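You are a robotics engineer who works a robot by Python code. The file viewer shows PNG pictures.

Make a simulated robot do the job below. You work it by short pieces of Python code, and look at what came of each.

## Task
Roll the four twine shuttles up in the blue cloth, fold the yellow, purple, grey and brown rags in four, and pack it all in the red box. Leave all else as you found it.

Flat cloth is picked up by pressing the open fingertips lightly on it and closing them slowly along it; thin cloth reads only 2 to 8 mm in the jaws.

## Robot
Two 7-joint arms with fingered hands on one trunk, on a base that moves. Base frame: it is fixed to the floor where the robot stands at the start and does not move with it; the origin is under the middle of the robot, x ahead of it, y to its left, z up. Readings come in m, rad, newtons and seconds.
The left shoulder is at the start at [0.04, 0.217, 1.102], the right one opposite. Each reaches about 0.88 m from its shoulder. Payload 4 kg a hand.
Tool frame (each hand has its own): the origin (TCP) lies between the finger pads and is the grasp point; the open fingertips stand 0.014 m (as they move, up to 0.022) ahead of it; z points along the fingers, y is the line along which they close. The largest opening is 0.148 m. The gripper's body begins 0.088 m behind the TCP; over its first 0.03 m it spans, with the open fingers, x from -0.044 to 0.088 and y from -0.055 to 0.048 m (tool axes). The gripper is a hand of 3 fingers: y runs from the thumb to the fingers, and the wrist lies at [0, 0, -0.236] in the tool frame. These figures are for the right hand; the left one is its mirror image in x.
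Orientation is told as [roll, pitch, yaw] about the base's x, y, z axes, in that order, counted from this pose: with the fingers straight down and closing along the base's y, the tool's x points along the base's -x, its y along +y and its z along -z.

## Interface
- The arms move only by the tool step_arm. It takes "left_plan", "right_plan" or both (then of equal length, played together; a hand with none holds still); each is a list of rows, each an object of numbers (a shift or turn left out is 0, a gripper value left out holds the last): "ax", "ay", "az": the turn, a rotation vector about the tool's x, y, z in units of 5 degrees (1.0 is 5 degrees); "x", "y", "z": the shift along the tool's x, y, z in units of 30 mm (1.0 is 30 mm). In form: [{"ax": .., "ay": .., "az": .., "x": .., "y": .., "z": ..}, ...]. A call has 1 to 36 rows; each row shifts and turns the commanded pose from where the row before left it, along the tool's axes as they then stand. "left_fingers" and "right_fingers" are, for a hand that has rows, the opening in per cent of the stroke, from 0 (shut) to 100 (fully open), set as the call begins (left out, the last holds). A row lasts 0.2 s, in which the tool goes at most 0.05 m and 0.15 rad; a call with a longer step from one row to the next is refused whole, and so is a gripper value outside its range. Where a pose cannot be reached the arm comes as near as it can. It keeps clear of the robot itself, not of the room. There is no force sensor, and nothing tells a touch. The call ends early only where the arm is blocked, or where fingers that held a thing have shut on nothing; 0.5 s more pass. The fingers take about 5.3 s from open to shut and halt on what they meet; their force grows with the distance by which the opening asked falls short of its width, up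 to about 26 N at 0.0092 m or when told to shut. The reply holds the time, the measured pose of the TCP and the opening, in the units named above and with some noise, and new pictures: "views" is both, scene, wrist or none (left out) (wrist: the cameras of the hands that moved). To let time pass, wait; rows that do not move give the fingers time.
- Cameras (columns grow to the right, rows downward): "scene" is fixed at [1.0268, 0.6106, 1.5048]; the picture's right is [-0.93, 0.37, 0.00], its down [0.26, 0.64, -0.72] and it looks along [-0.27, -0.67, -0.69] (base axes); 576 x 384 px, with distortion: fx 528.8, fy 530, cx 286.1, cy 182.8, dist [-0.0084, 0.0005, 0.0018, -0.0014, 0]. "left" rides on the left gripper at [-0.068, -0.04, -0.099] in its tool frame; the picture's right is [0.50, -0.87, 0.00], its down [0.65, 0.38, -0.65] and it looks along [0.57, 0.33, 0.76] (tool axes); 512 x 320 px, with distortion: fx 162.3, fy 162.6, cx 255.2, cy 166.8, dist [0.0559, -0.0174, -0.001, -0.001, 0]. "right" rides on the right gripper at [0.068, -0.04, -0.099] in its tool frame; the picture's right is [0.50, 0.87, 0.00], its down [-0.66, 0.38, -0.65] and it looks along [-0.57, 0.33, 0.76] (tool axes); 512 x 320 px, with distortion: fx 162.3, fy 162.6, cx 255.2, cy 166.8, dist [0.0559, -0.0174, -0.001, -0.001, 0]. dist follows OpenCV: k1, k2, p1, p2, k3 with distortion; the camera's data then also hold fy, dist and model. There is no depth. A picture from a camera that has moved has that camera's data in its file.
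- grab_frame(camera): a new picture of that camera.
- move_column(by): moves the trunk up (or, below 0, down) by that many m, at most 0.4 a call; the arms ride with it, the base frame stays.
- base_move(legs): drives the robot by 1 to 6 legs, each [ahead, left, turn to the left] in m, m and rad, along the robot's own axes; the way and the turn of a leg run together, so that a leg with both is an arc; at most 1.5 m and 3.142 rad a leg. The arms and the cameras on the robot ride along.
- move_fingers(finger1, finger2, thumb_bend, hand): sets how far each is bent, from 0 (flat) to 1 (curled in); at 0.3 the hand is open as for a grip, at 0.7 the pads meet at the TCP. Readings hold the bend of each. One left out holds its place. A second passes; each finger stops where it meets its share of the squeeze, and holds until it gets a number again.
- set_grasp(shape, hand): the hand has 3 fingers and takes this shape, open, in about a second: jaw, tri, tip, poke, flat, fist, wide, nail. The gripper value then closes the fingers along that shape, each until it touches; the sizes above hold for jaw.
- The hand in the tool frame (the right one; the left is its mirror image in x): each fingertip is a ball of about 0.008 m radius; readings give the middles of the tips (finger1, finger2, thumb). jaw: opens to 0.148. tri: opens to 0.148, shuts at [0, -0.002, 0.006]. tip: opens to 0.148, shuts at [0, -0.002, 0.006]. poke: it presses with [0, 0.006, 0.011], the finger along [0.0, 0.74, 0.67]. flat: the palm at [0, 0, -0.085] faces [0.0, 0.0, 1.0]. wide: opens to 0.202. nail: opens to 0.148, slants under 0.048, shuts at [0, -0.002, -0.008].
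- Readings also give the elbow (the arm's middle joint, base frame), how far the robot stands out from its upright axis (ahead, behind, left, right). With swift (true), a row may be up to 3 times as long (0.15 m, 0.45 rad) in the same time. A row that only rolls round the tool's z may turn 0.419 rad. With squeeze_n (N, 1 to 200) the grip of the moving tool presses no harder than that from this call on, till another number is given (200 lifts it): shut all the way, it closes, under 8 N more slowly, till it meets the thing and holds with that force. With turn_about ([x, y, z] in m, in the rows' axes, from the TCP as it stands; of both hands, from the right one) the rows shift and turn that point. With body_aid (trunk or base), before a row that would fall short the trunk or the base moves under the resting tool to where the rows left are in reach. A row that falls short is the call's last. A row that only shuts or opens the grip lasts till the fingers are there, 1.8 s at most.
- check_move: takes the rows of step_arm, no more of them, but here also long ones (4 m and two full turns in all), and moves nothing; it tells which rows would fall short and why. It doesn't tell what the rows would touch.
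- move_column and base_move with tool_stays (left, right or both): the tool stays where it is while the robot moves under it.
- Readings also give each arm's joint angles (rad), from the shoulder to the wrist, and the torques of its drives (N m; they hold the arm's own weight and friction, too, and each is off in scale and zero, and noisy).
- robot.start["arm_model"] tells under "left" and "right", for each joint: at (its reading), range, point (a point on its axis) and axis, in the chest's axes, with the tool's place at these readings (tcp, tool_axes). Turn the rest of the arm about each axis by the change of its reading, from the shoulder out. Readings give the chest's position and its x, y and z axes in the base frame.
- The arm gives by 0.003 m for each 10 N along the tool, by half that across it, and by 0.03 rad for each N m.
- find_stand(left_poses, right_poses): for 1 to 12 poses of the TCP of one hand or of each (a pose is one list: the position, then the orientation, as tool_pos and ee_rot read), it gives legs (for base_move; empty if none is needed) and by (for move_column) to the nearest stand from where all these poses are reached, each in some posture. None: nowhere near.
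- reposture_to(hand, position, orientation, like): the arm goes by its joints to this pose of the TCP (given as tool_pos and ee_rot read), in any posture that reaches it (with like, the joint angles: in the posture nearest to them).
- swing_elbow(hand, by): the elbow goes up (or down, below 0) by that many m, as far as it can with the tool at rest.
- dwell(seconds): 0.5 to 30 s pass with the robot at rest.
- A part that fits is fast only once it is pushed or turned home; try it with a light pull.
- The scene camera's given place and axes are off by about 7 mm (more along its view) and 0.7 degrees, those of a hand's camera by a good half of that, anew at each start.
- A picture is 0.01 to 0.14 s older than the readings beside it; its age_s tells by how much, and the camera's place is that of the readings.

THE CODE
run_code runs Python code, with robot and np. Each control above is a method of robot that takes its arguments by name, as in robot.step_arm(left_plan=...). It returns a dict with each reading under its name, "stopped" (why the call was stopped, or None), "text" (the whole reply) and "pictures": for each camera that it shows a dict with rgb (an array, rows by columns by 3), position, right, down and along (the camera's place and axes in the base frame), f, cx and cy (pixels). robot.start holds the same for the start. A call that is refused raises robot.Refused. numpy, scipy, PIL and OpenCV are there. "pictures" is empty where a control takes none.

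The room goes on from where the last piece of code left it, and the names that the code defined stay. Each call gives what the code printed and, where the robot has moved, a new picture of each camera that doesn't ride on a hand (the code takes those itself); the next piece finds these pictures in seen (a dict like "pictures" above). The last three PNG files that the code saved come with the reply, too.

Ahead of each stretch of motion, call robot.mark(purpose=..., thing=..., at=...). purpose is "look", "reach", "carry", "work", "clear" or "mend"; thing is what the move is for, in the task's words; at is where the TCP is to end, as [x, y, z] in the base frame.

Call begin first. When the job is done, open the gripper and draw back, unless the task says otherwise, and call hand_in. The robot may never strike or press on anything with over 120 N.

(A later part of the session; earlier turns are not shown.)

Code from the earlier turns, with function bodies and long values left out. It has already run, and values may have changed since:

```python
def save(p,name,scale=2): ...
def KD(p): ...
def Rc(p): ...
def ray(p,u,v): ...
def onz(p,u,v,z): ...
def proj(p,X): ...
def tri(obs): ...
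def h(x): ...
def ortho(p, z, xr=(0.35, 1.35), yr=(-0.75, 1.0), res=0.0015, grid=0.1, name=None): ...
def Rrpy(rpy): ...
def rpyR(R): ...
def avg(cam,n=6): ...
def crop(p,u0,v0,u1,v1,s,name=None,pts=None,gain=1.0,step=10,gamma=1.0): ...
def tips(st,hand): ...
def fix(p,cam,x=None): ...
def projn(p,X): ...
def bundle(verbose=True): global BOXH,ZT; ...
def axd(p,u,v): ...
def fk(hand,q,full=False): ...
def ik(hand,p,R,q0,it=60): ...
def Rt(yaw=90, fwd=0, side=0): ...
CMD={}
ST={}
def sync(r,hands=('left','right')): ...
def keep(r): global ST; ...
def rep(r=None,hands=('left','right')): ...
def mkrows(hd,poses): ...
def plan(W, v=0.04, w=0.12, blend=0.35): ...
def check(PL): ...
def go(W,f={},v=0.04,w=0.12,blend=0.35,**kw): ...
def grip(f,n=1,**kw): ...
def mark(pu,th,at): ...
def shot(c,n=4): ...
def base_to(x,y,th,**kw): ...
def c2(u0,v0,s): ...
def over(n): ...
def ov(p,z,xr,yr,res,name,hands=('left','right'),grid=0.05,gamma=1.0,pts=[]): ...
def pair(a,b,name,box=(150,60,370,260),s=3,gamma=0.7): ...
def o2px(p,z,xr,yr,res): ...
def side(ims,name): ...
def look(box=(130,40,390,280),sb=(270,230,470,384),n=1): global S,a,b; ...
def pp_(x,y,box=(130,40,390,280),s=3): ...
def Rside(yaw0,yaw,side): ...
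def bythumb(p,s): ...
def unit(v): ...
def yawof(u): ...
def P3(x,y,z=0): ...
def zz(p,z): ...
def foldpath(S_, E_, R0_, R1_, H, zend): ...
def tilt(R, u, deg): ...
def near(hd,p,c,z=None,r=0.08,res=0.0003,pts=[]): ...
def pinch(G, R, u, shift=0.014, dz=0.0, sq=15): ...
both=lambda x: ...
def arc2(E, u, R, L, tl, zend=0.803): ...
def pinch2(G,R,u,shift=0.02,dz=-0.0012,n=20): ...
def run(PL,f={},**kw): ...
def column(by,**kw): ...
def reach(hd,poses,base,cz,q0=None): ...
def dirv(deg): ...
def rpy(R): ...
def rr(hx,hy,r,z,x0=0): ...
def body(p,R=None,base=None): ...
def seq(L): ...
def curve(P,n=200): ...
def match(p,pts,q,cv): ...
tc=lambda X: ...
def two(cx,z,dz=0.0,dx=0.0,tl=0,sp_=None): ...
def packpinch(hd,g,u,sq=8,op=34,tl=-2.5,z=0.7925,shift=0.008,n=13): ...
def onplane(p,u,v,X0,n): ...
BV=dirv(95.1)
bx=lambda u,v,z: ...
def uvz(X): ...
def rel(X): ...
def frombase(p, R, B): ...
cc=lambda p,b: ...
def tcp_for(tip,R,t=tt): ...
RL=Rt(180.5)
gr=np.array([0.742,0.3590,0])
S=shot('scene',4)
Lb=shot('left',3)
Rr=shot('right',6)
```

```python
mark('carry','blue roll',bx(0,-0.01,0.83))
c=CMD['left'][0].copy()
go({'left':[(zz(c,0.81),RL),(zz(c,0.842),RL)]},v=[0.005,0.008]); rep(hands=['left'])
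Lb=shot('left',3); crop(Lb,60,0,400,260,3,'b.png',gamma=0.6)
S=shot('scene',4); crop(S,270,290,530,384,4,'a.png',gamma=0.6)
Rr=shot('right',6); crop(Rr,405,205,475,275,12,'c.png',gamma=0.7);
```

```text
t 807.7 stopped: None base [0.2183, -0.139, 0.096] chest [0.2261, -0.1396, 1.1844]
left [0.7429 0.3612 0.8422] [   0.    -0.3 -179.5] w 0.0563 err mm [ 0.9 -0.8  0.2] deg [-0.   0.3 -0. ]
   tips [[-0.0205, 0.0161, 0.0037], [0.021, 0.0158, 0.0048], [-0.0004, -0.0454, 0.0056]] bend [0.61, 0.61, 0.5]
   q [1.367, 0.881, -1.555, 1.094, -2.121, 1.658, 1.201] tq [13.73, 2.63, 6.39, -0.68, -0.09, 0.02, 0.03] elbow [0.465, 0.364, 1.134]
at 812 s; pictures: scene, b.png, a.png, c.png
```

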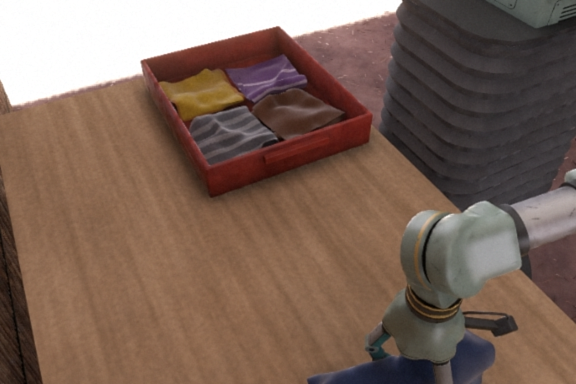

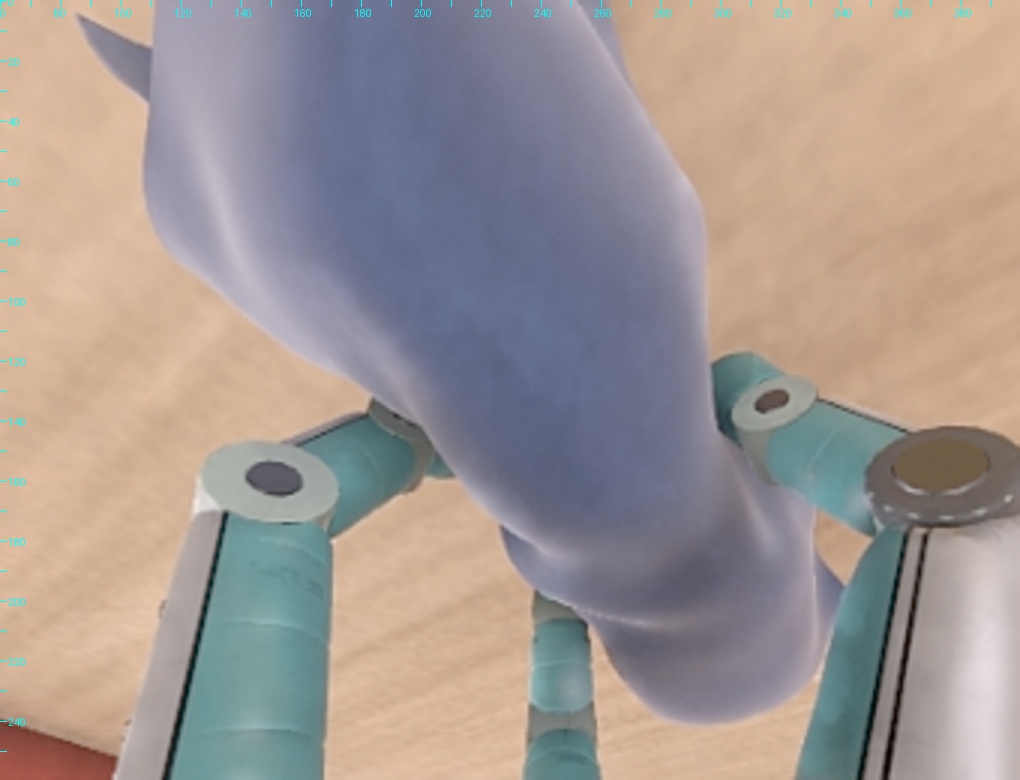

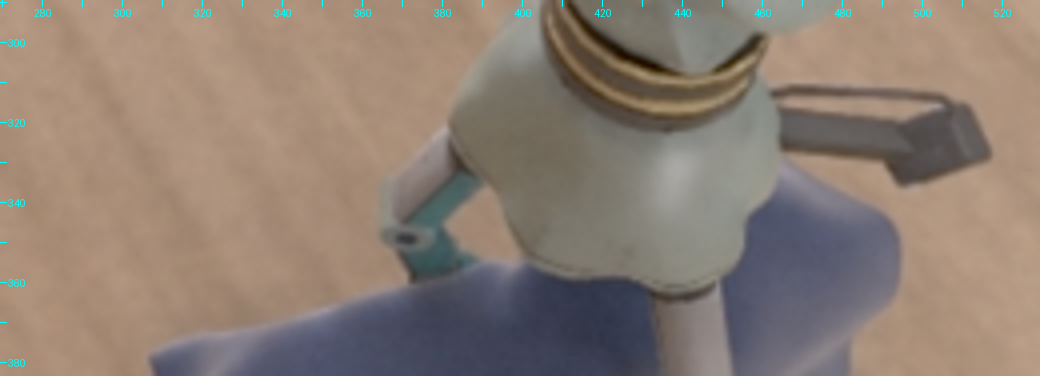

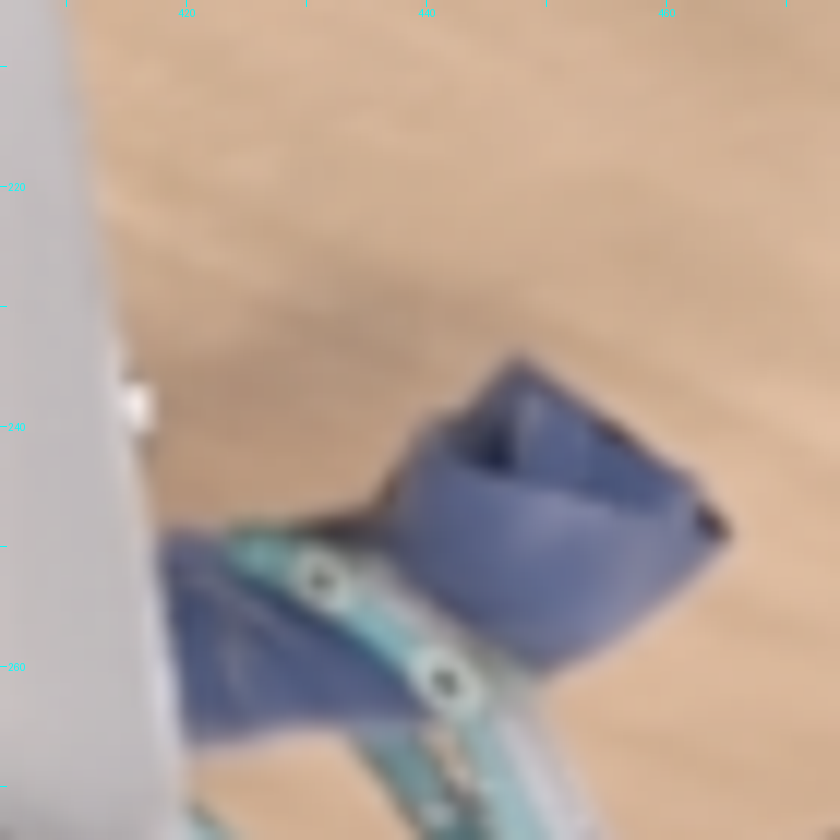

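```python
RB=Rt(185.1)
go({'left':[(np.array([0.742,0.33,0.92]),RL),(np.array([0.735,0.02,0.955]),RB)]},v=[0.018,0.028]); rep(hands=['left'])
S=shot('scene',6); crop(S,210,60,410,220,5,'a.png',gamma=0.6)
Lb=shot('left',3); crop(Lb,60,0,400,260,3,'b.png',gamma=0.6)
Rr=shot('right',6); save(Rr,'r.png',2)
```

```text
t 820.4 stopped: None base [0.2183, -0.139, 0.094] chest [0.2265, -0.1412, 1.1844]
left [0.7353 0.0172 0.9547] [  -0.1    0.2 -174.9] w 0.0563 err mm [ 0.3 -2.8 -0.3] deg [ 0.1 -0.2 -0. ]
   tips [[-0.0189, 0.0163, 0.0045], [0.0196, 0.0152, 0.0055], [-0.0004, -0.0454, 0.0056]] bend [0.61, 0.61, 0.5]
   q [1.534, 0.457, -1.489, 1.614, -2.272, 2.004, 2.056] tq [15.46, 0.94, 7.93, 0.19, 0.02, 0.01, 0.04] elbow [0.568, 0.245, 1.175]
at 826 s; pictures: scene, a.png, b.png, r.png
```

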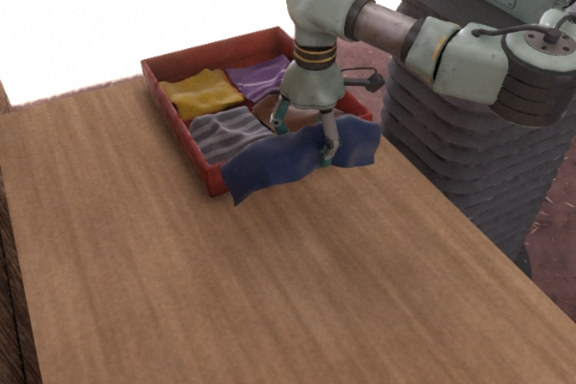

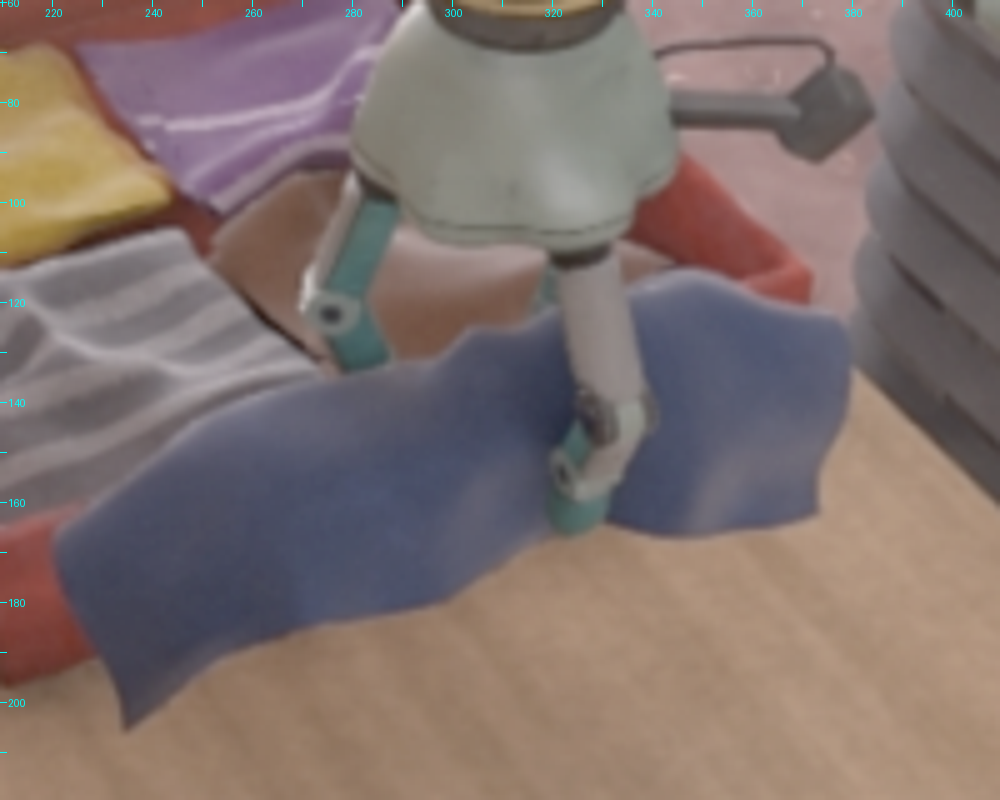

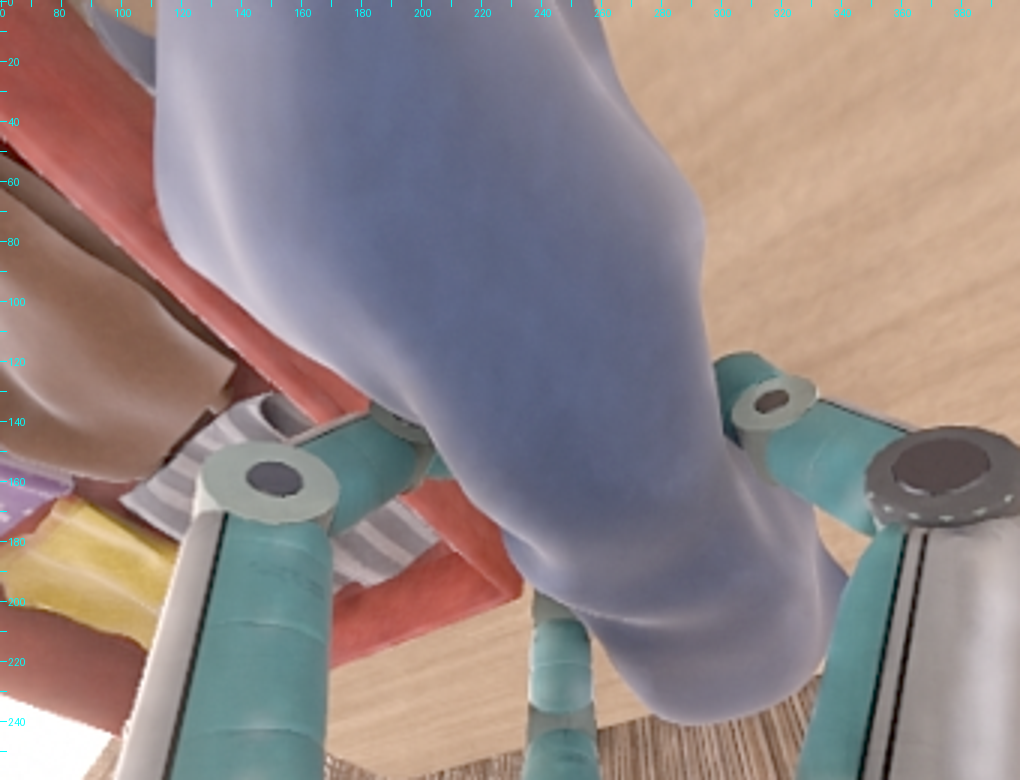

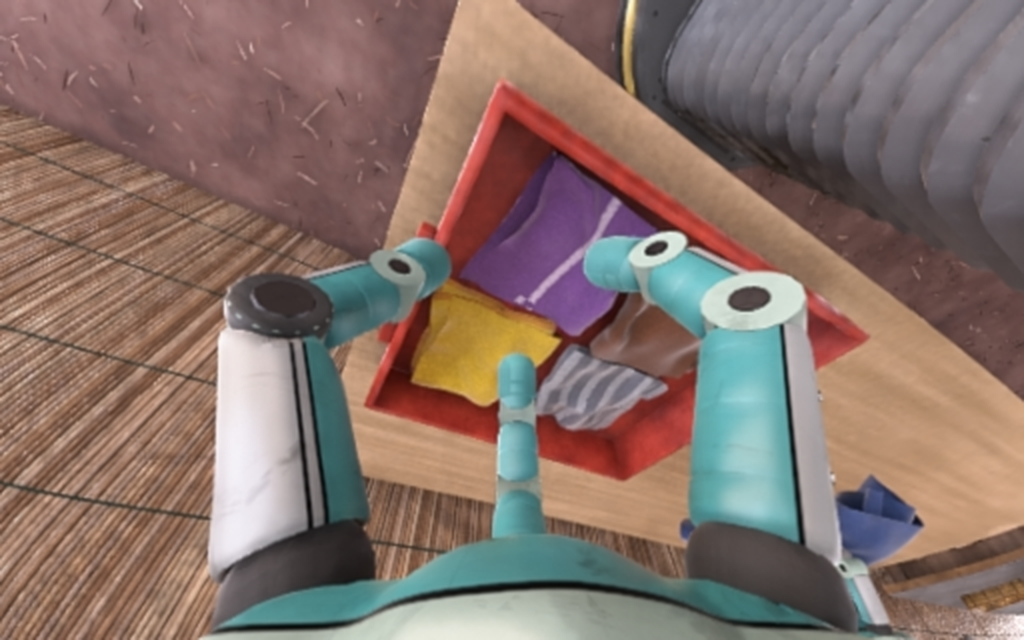

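```python
T=np.array(ST['left_tool_pos'])
for nm,uv,off in [('tail far',(234,206),0.04),('tail near',(373,163),0.04),('far top',(221,168),0.02),('near top',(379,126),0.02),('tail mid',(299,180),0.04)]:
    print(nm,rel(onplane(S,*uv,T+off*BV,BV)))
B5=(0.232,-0.29,0.089); uu=-0.018
print(reach('left',[(bx(uu,0.1,0.955),RB),(bx(uu,-0.075,0.93),RB),(bx(uu,-0.075,0.87),RB),(bx(uu,-0.027,0.828),RB)],B5,1.185))
mark('carry','blue roll',bx(uu,-0.027,0.828))
base_to(*B5); rep()
go({'left':[(bx(uu,-0.05,0.945),RB),(bx(uu,-0.075,0.885),RB)]},v=[0.028,0.014]); rep(hands=['left'])
S=shot('scene',3); crop(S,130,0,400,210,4,'a.png',gamma=0.7)
Lb=shot('left',2); save(Lb,'l.png',2)
Rr=shot('right',2); save(Rr,'r.png',2)
```

```text
tail far [ 0.154  0.04  -0.038]
tail near [-0.102  0.04  -0.057]
far top [0.161 0.02  0.027]
near top [-0.119  0.02   0.002]
tail mid [ 0.042  0.04  -0.033]
['0:j5 0.55', '0:j2 0.23', '0:j2 0.22', '0:j2 0.36']
t 831.9 stopped: None base [0.2319, -0.2901, 0.088] chest [0.2403, -0.2925, 1.1844]
left [ 0.7497 -0.1354  0.955 ] [  -0.1    0.2 -175.2] w 0.0563 err mm [0. 0. 0.] deg [0. 0. 0.]
   tips [[-0.0189, 0.0163, 0.0045], [0.0196, 0.0152, 0.0055], [-0.0004, -0.0454, 0.0056]] bend [0.61, 0.61, 0.5]
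   q [1.536, 0.461, -1.489, 1.616, -2.271, 2.004, 2.054] tq [14.95, 0.16, 7.54, -0.15, -0.05, 0.05, 0.11] elbow [0.583, 0.093, 1.176]
right [ 0.6224 -0.6526  0.9994] [0.2 0.  4. ] w 0.0605 err mm [0. 0. 0.] deg [0. 0. 0.]
   tips [[0.0327, 0.0196, 0.0056], [-0.0315, 0.0199, 0.0063], [0.0002, -0.0379, 0.0051]] bend [0.54, 0.54, 0.53]
   q [1.646, 1.384, -1.464, 2.18, -2.182, 2.11, 1.669] tq [8.74, -0.1, 6.63, 0.31, 0.11, -0.02, -0.02] elbow [0.421, -0.847, 1.196]
t 835.4 stopped: None base [0.2318, -0.2899, 0.088] chest [0.2403, -0.2935, 1.1844]
left [ 0.717  -0.3909  0.8853] [   0.     0.1 -174.9] w 0.0563 err mm [0.3 0.4 0.3] deg [ 0.  -0.1 -0. ]
   tips [[-0.0189, 0.0163, 0.0045], [0.0196, 0.0152, 0.0055], [-0.0004, -0.0454, 0.0056]] bend [0.61, 0.61, 0.5]
   q [1.4, -0.155, -1.529, 1.253, -2.381, 1.925, 2.354] tq [14.34, -0.72, 7.09, 0.25, -0.08, -0.11, 0.18] elbow [0.613, -0.127, 1.126]
at 838 s; pictures: scene, a.png, l.png, r.png
```

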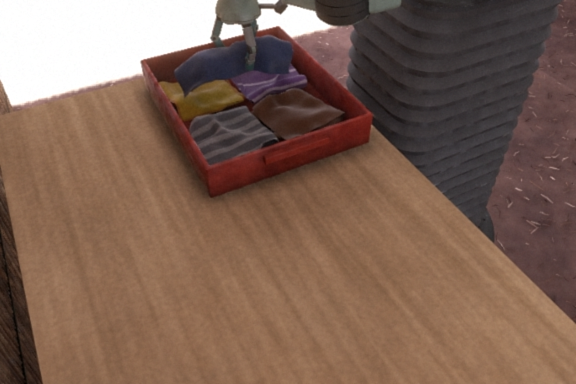

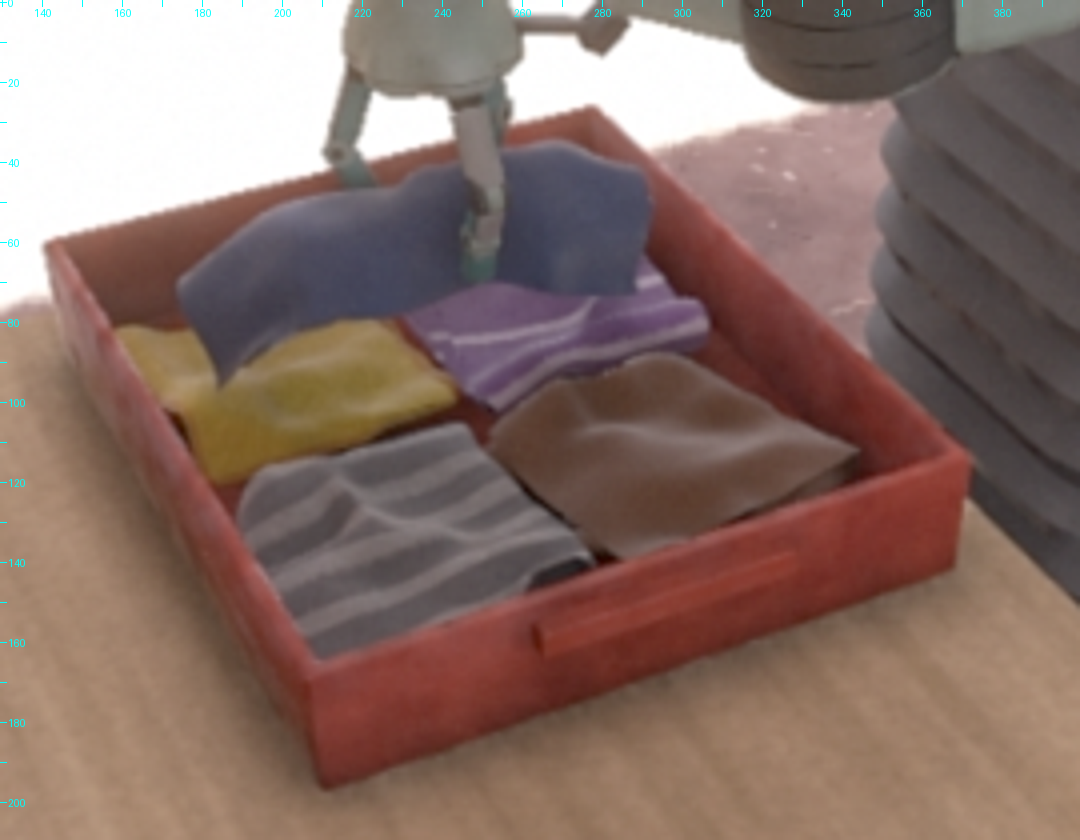

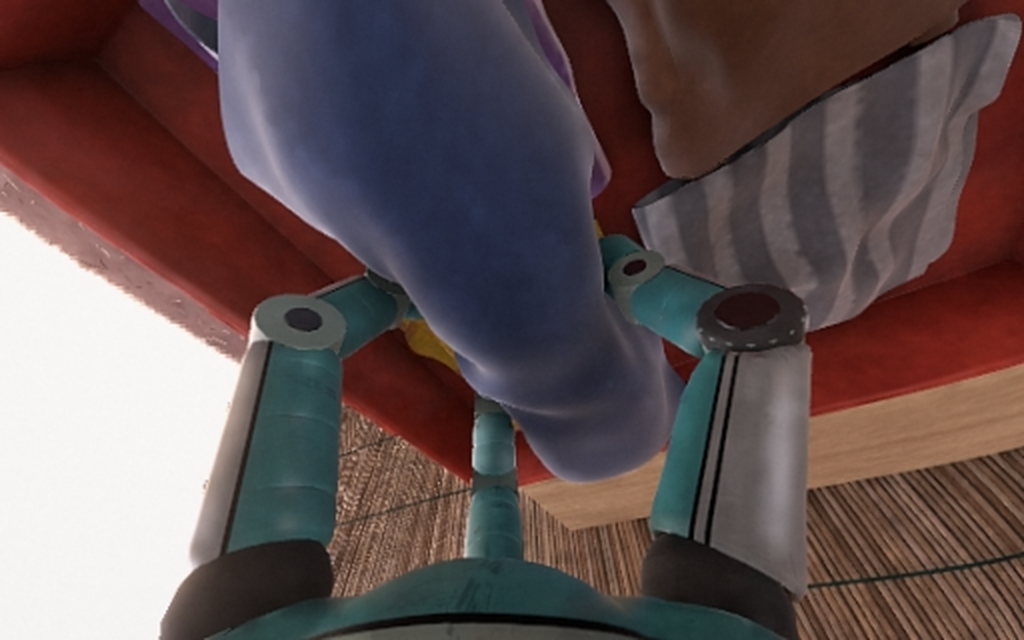

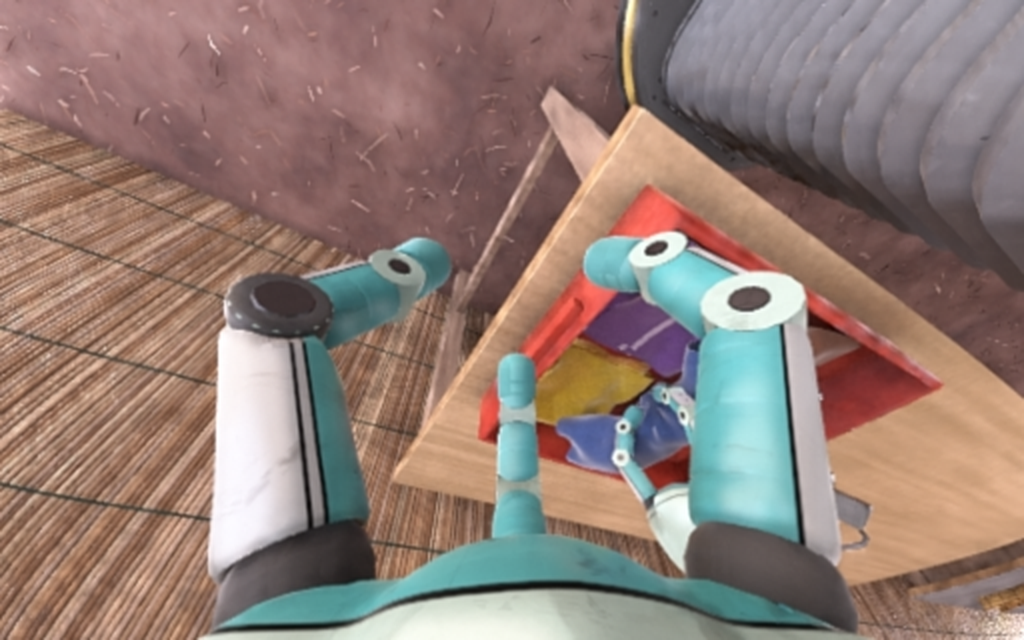

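```python
go({'left':[(bx(uu,-0.078,0.858),RB),(bx(uu,-0.058,0.840),RB),(bx(uu,-0.022,0.826),RB)]},v=[0.01,0.008,0.008]); rep(hands=['left'])
S=shot('scene',3); crop(S,130,0,400,210,4,'a.png',gamma=0.7)
Lb=shot('left',2); save(Lb,'l.png',2)
Rr=shot('right',2); crop(Rr,230,120,420,270,5,'r.png',gamma=0.8);
```

```text
t 840.2 stopped: None base [0.2318, -0.2899, 0.088] chest [0.2402, -0.293, 1.1844]
left [ 0.712  -0.339   0.8263] [   0.1    0.1 -174.9] w 0.0563 err mm [-0.  -0.5  0.3] deg [-0.1 -0.1 -0. ]
   tips [[-0.0189, 0.0163, 0.0045], [0.0196, 0.0152, 0.0055], [-0.0004, -0.0454, 0.0056]] bend [0.61, 0.61, 0.5]
   q [1.295, -0.014, -1.569, 1.382, -2.431, 1.841, 2.393] tq [14.36, -1.12, 6.76, 1.37, 0.08, 0.06, 0.08] elbow [0.609, -0.076, 1.086]
at 843 s; pictures: scene, a.png, l.png, r.png
```

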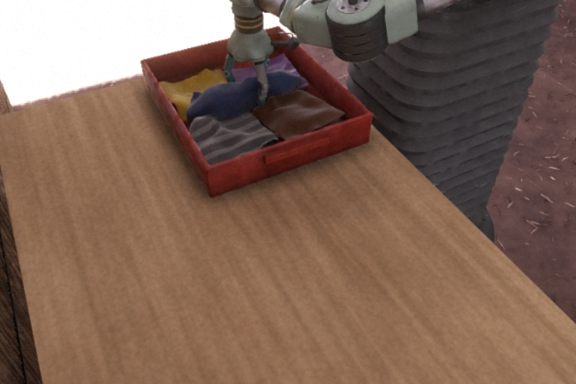

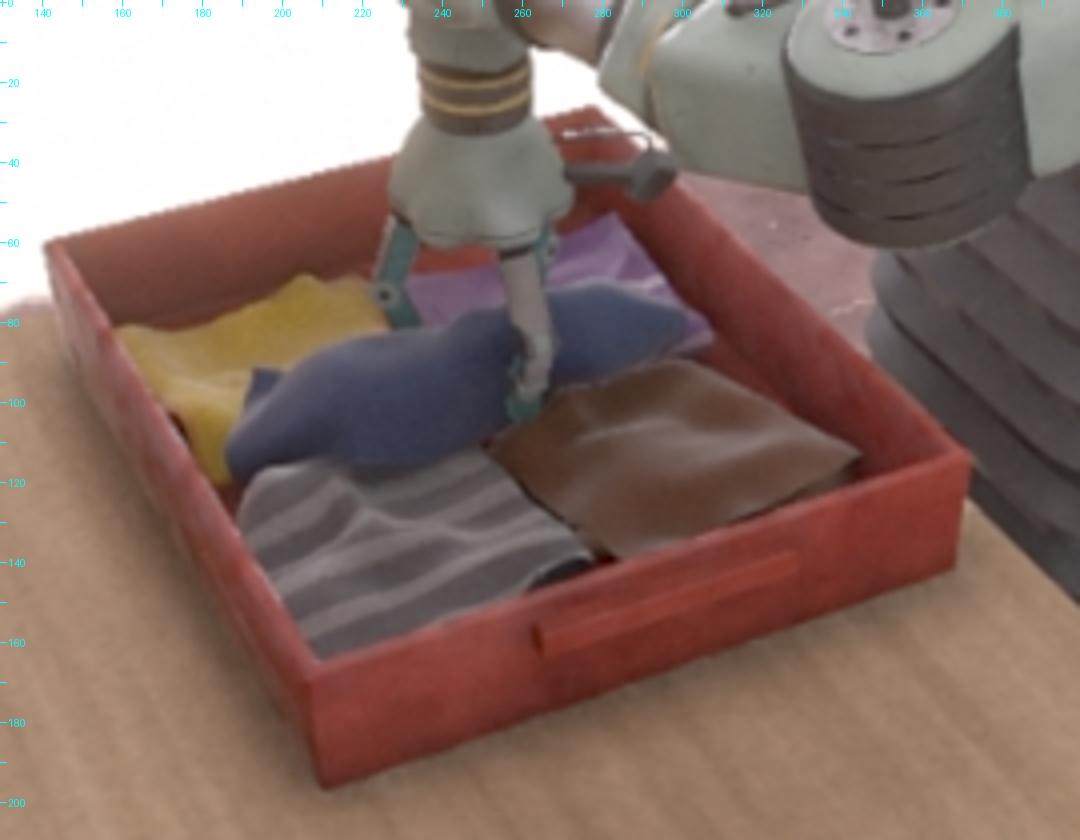

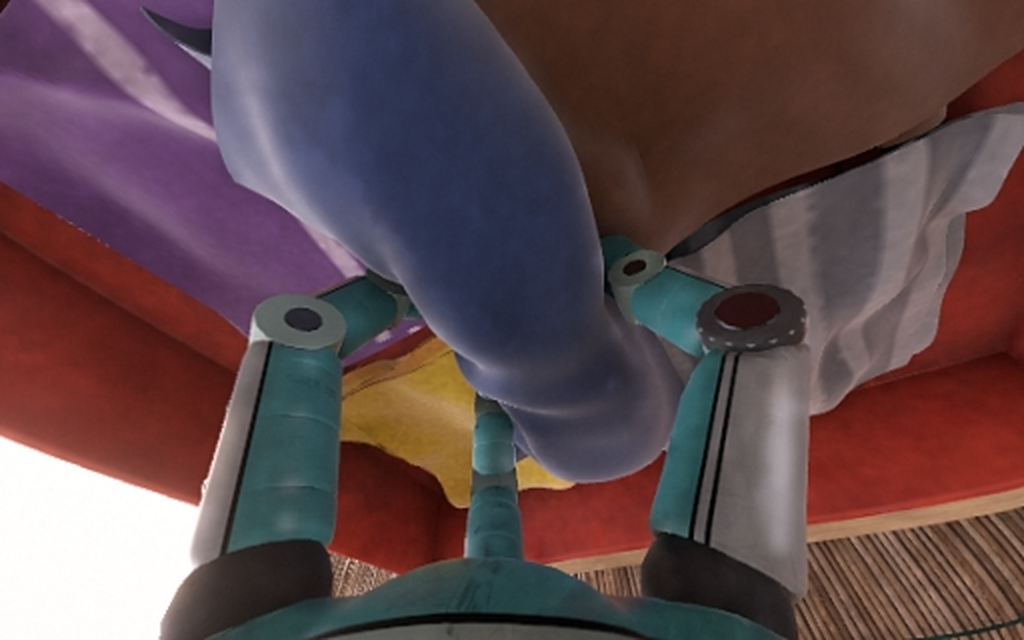

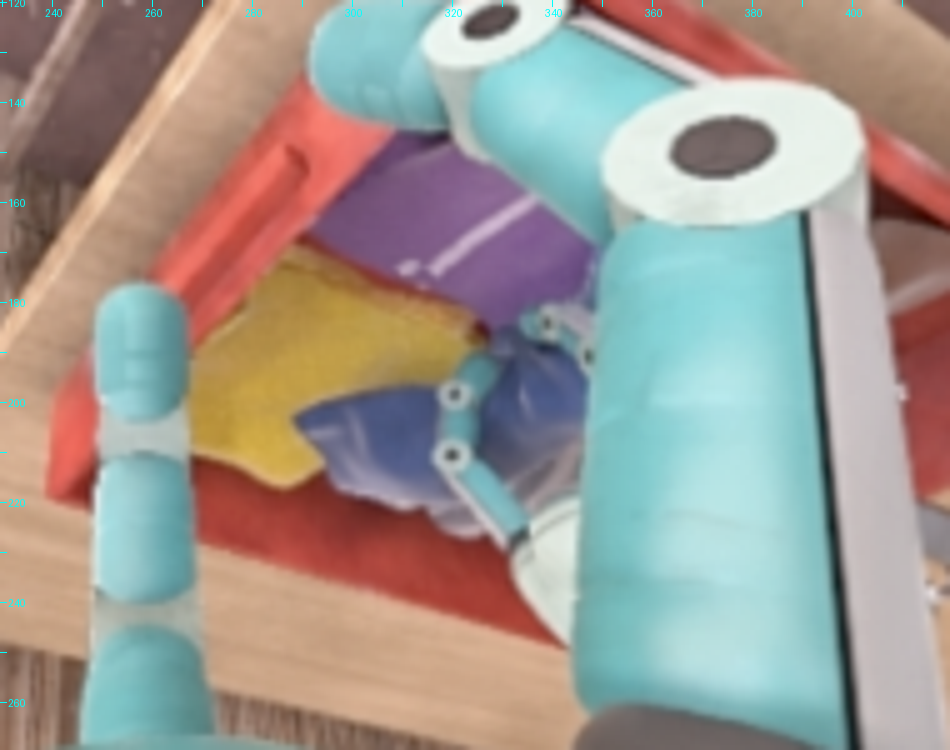

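```python
go({'left':[(bx(uu,-0.022,0.8225),RB)]},v=0.004)
mark('clear','blue roll',bx(uu,-0.024,0.95))
try: run(plan({'left':[(bx(uu,-0.025,0.828),RB)]},v=0.0063/15),{'left':88})
except RuntimeError as e: print(e)
rep(hands=['left'])
S=shot('scene',3); crop(S,130,0,400,210,4,'a.png',gamma=0.7)
Lb=shot('left',2); save(Lb,'l.png',2)
```

```text
t 852.4 stopped: None base [0.2318, -0.2899, 0.088] chest [0.2401, -0.2931, 1.1844]
left [ 0.7121 -0.3416  0.8281] [   0.     0.1 -174.9] w 0.1298 err mm [-0.2 -0.1  0.1] deg [ 0.  -0.1 -0. ]
   tips [[-0.0628, 0.0354, 0.0058], [0.0631, 0.0363, 0.0058], [0.0002, -0.0743, 0.0057]] bend [0.35, 0.35, 0.35]
   q [1.299, -0.023, -1.569, 1.375, -2.429, 1.843, 2.393] tq [14.04, -0.81, 6.98, 1.12, 0.02, 0.1, 0.11] elbow [0.609, -0.079, 1.087]
at 852 s; pictures: scene, a.png, l.png
```

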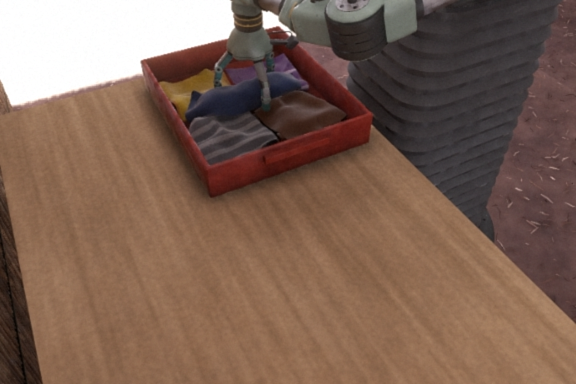

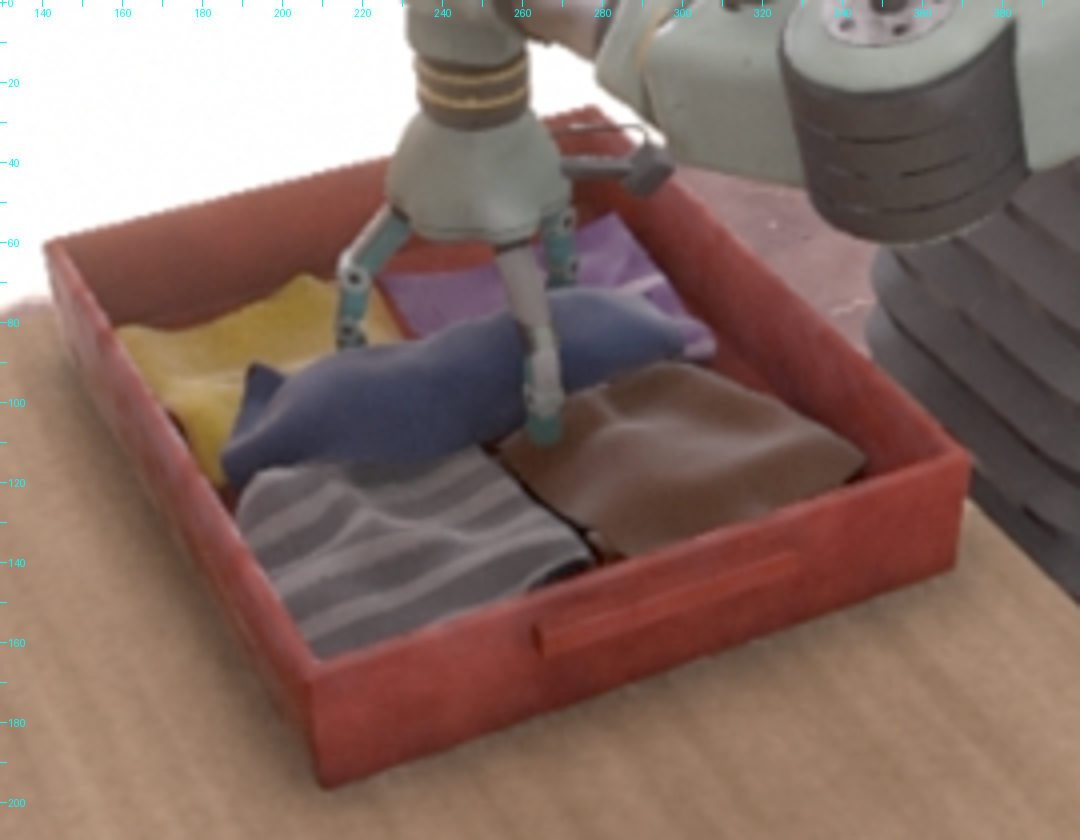

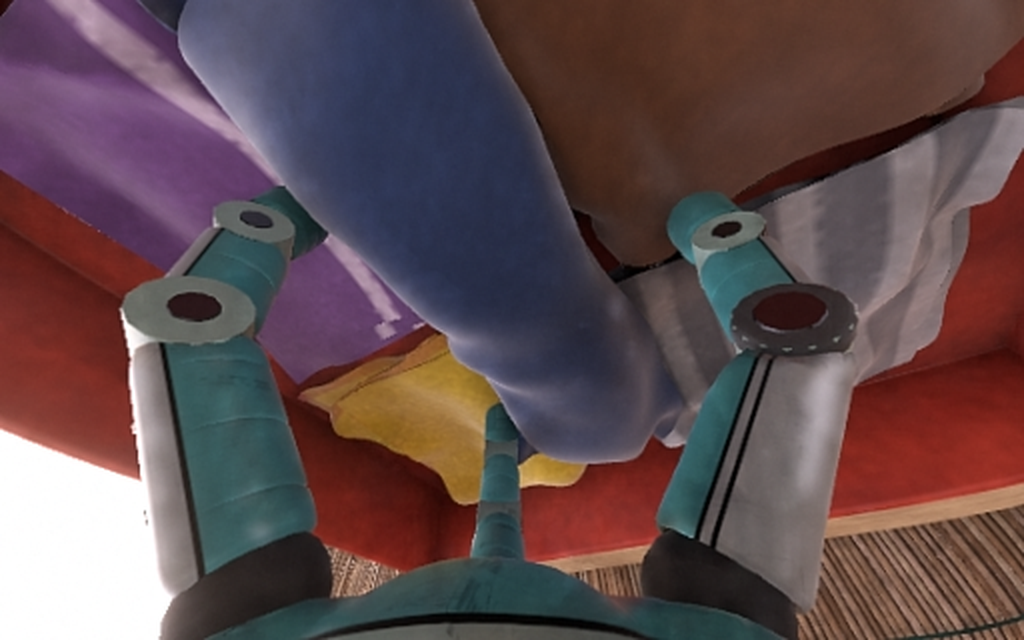

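```python
go({'left':[(bx(uu,-0.034,0.836),RB),(bx(uu,-0.034,0.88),RB),(bx(uu-0.02,-0.01,0.985),RB)]},v=[0.006,0.014,0.03]); rep(hands=['left'])
S=shot('scene',6); crop(S,130,10,390,200,4,'a.png',gamma=0.7)
Lb=shot('left',5); save(Lb,'l.png',2)
ov(Lb,0.81,(0.52,0.94),(-0.55,-0.08),0.0005,'b.png',hands=[],gamma=0.7);
```

```text
t 854.8 stopped: None base [0.2318, -0.2899, 0.088] chest [0.2399, -0.2929, 1.1844]
left [ 0.6903 -0.3282  0.9855] [   0.     0.2 -174.9] w 0.1298 err mm [-0.7  0.1  0.5] deg [ 0.  -0.2 -0. ]
   tips [[-0.0628, 0.0354, 0.0058], [0.0631, 0.0363, 0.0058], [0.0002, -0.0743, 0.0057]] bend [0.35, 0.35, 0.35]
   q [1.564, 0.035, -1.436, 1.576, -2.304, 2.105, 2.391] tq [14.5, 0.76, 7.56, -0.66, 0.04, 0.08, 0.08] elbow [0.622, -0.056, 1.187]
at 855 s; pictures: scene, a.png, l.png, b.png
```

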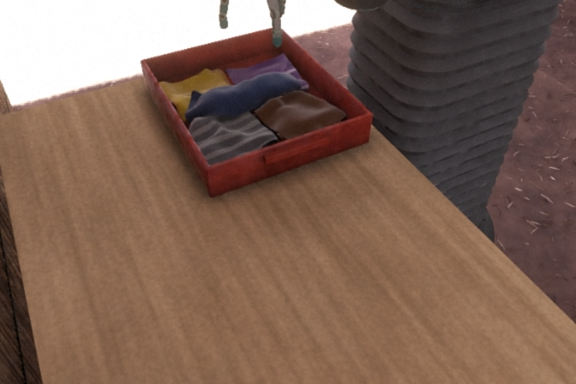

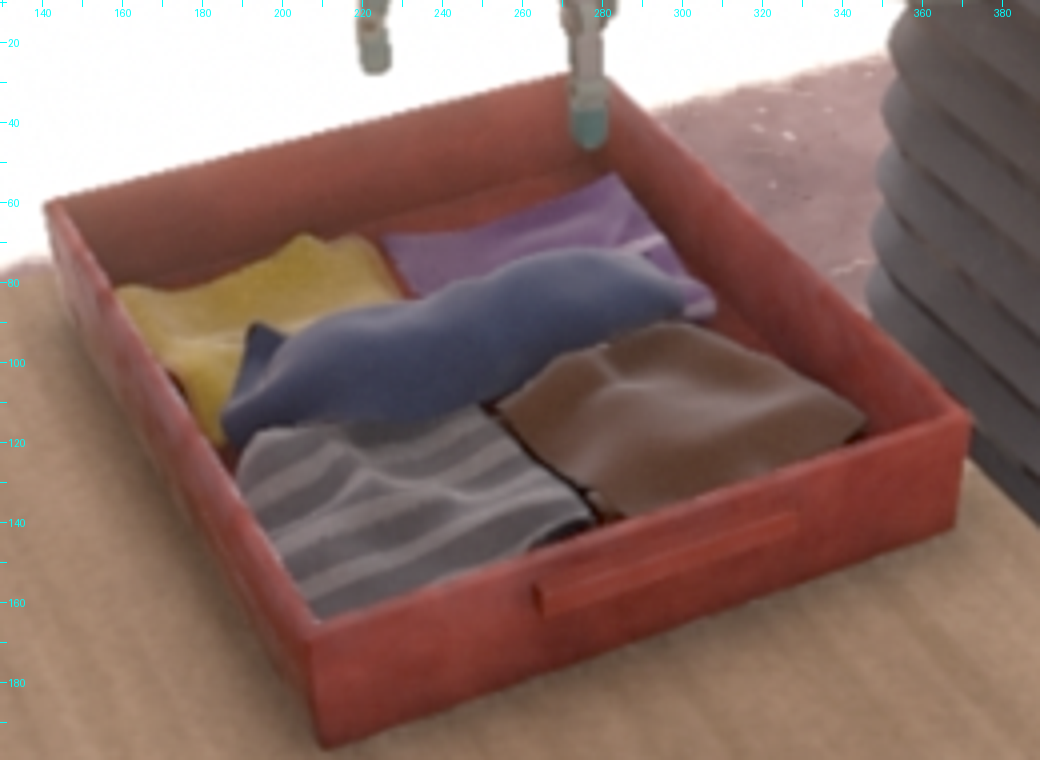

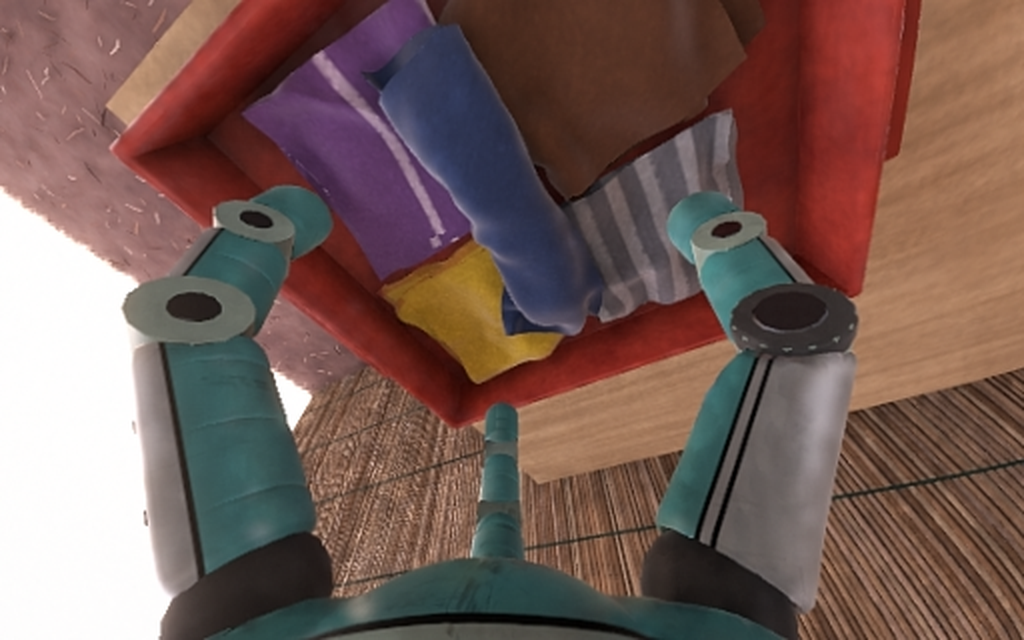

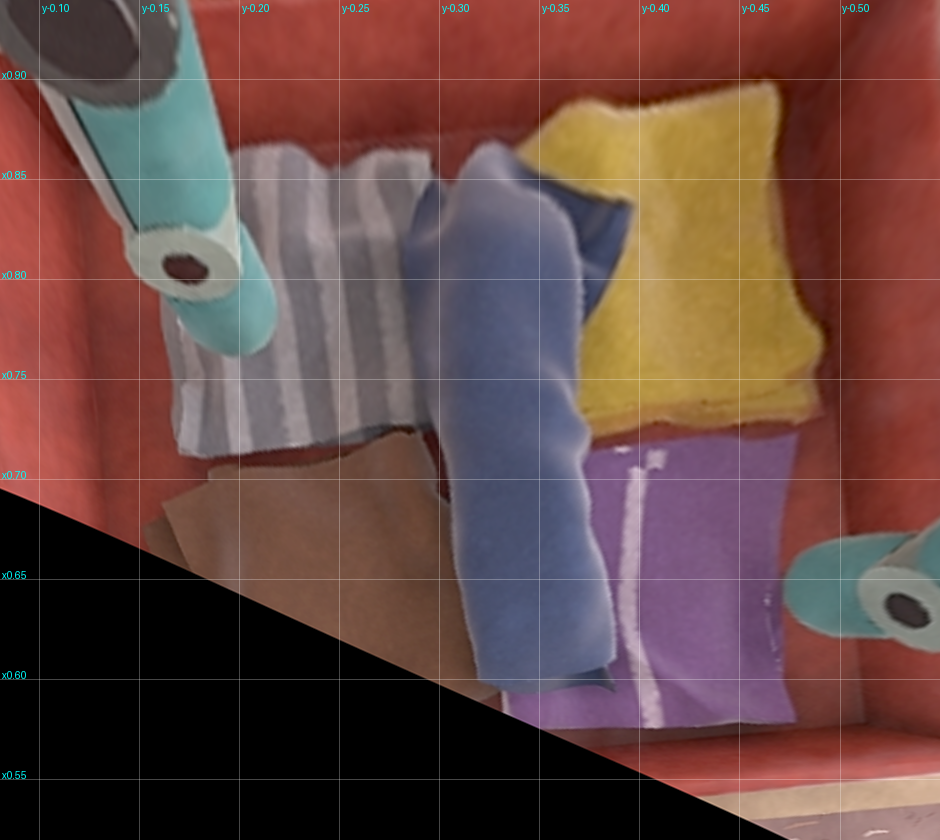

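```python
fin=np.array([0.60,-0.02,1.03])
mark('clear','red box',fin)
cR=CMD['right'][0].copy()
go({'left':[(fin,Rt(160))],'right':[(cR+np.array([-0.02,-0.02,0.03]),None)]},{'left':100,'right':100},v=0.025); rep()
S=shot('scene',8); crop(S,130,10,390,200,4,'a.png',gamma=0.7)
Lc=shot('left',5); save(Lc,'l.png',2); Rr=shot('right',5); save(Rr,'r.png',2)
# box corners against the start picture
A=robot.start['pictures']['scene']['rgb'].astype(float); B=S['rgb'].astype(float)
red=lambda a:(a[...,0]>1.9*a[...,1])&(a[...,0]>70)
for nm,a in (('start',A),('now',B)):
    m=red(a)[20:205,130:380]; ys,xs=np.nonzero(m); print(nm,xs.min()+130,xs.max()+130,ys.min()+20,ys.max()+20)
print('roll far tip',uvz(tri([(S,186,112),(Lb,287,167)])[0]),'tail corner',uvz(tri([(S,193,90),(Lb,253,167)])[0]))
```

```text
t 858.1 stopped: None base [0.2318, -0.2899, 0.088] chest [0.2394, -0.2915, 1.1844]
left [ 0.5998 -0.02    1.0305] [ -0.2   0.  160. ] w 0.147 err mm [-0.2  0.   0.5] deg [ 0.2 -0.1  0. ]
   tips [[-0.0718, 0.0415, 0.0063], [0.0711, 0.041, 0.0056], [0.0004, -0.0818, 0.0062]] bend [0.29, 0.3, 0.31]
   q [1.717, 0.937, -1.454, 2.204, -2.089, 2.114, 1.695] tq [10.22, -0.53, 6.06, -0.94, -0.1, 0.09, 0.13] elbow [0.468, 0.225, 1.224]
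right [ 0.6033 -0.6721  1.0294] [0.2 0.  4. ] w 0.147 err mm [0.9 0.5 0. ] deg [0. 0. 0.]
   tips [[0.0709, 0.0412, 0.0066], [-0.0707, 0.0406, 0.0047], [0.0007, -0.0823, 0.006]] bend [0.3, 0.3, 0.3]
   q [1.723, 1.449, -1.435, 2.185, -2.192, 2.243, 1.541] tq [7.77, -1.85, 6.44, 0.22, 0.07, 0.08, 0.01] elbow [0.398, -0.854, 1.201]
start 149 371 30 192
now 149 372 31 192
roll far tip [ 0.138 -0.024  0.813] tail corner [ 0.098 -0.088  0.817]
at 858 s; pictures: scene, a.png, l.png, r.png
```

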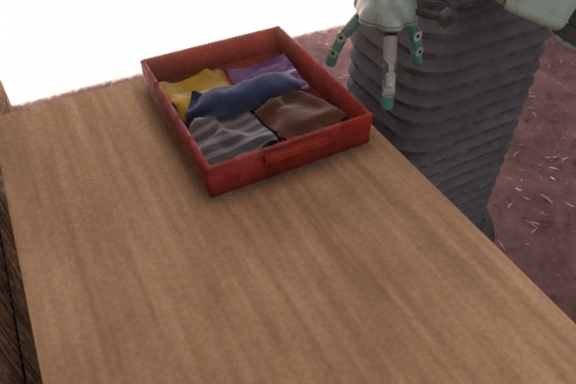

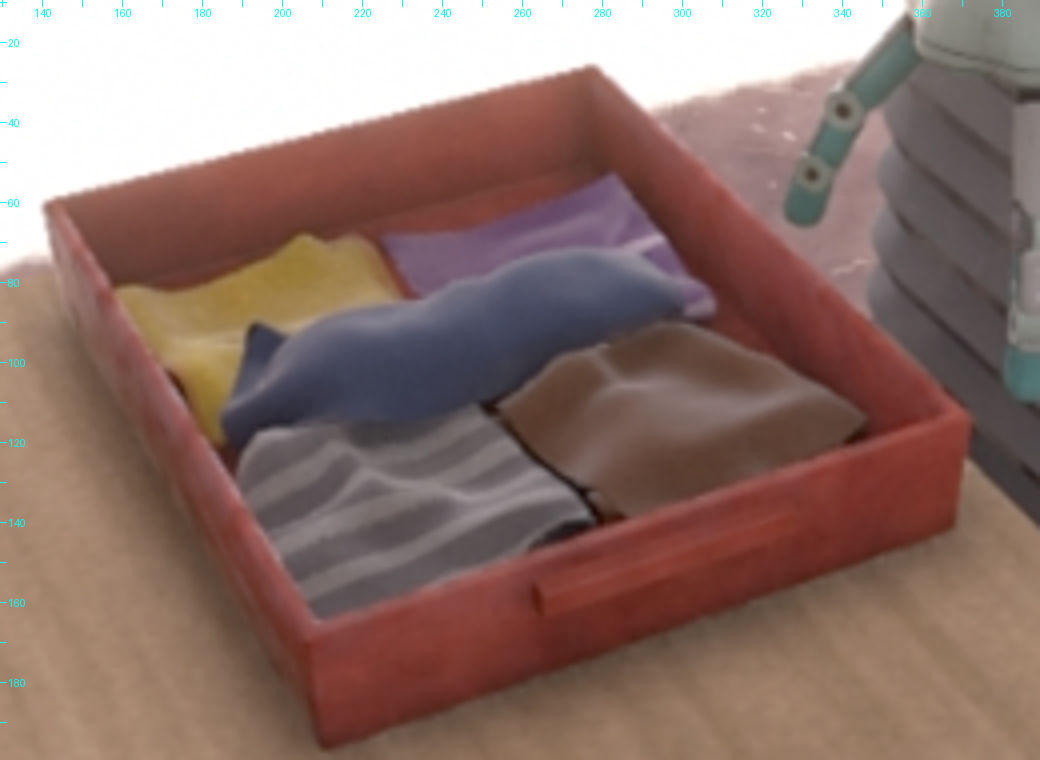

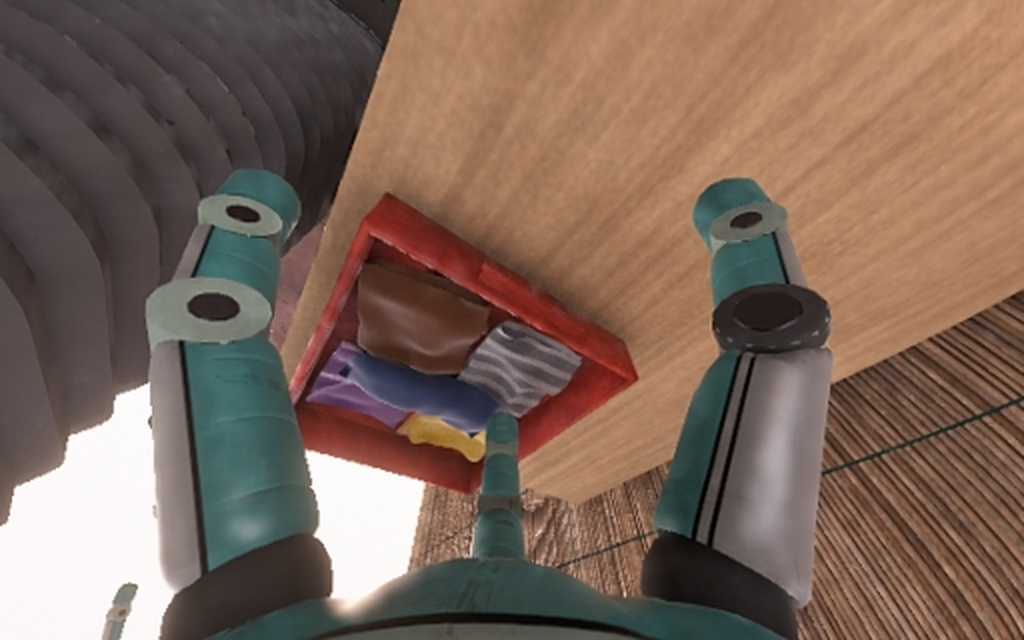

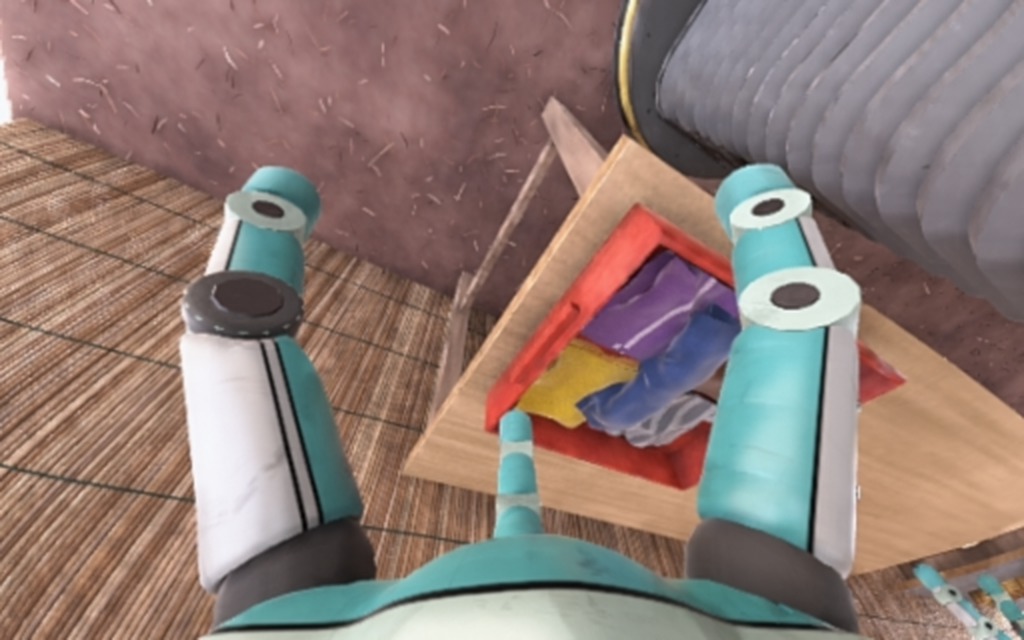

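```python
side([ov(S,0.785,(0.45,1.1),(-0.1,0.6),0.0012,None,hands=[]),ov(Rr,0.785,(0.45,1.1),(-0.1,0.6),0.0012,None,hands=[]),ov(Lc,0.785,(0.45,1.1),(-0.1,0.6),0.0012,None,hands=[])],'a.png')
# height of the roll: tangent rays from the scene and the left camera on its two flanks
for u0 in (-0.09,-0.02,0.05):
    out=[]
    for z in np.arange(0.815,0.875,0.005):
        out.append(z)
    print(u0,[(round(z,3),proj(S,bx(u0,-0.03,z))[0].round(0).tolist()) for z in (0.83,0.84,0.854)])
crop(S,170,55,320,135,7,'b.png',gamma=0.7,pts=[tuple(proj(S,bx(u0,-0.035,0.854))[0]) for u0 in np.arange(-0.12,0.13,0.03)]);
```

```text
-0.09 [(0.83, [279.0, 77.0]), (0.84, [279.0, 73.0]), (0.854, [279.0, 68.0])]
-0.02 [(0.83, [252.0, 85.0]), (0.84, [251.0, 81.0]), (0.854, [251.0, 76.0])]
0.05 [(0.83, [223.0, 93.0]), (0.84, [222.0, 90.0]), (0.854, [222.0, 84.0])]
at 858 s; pictures: a.png, b.png
```

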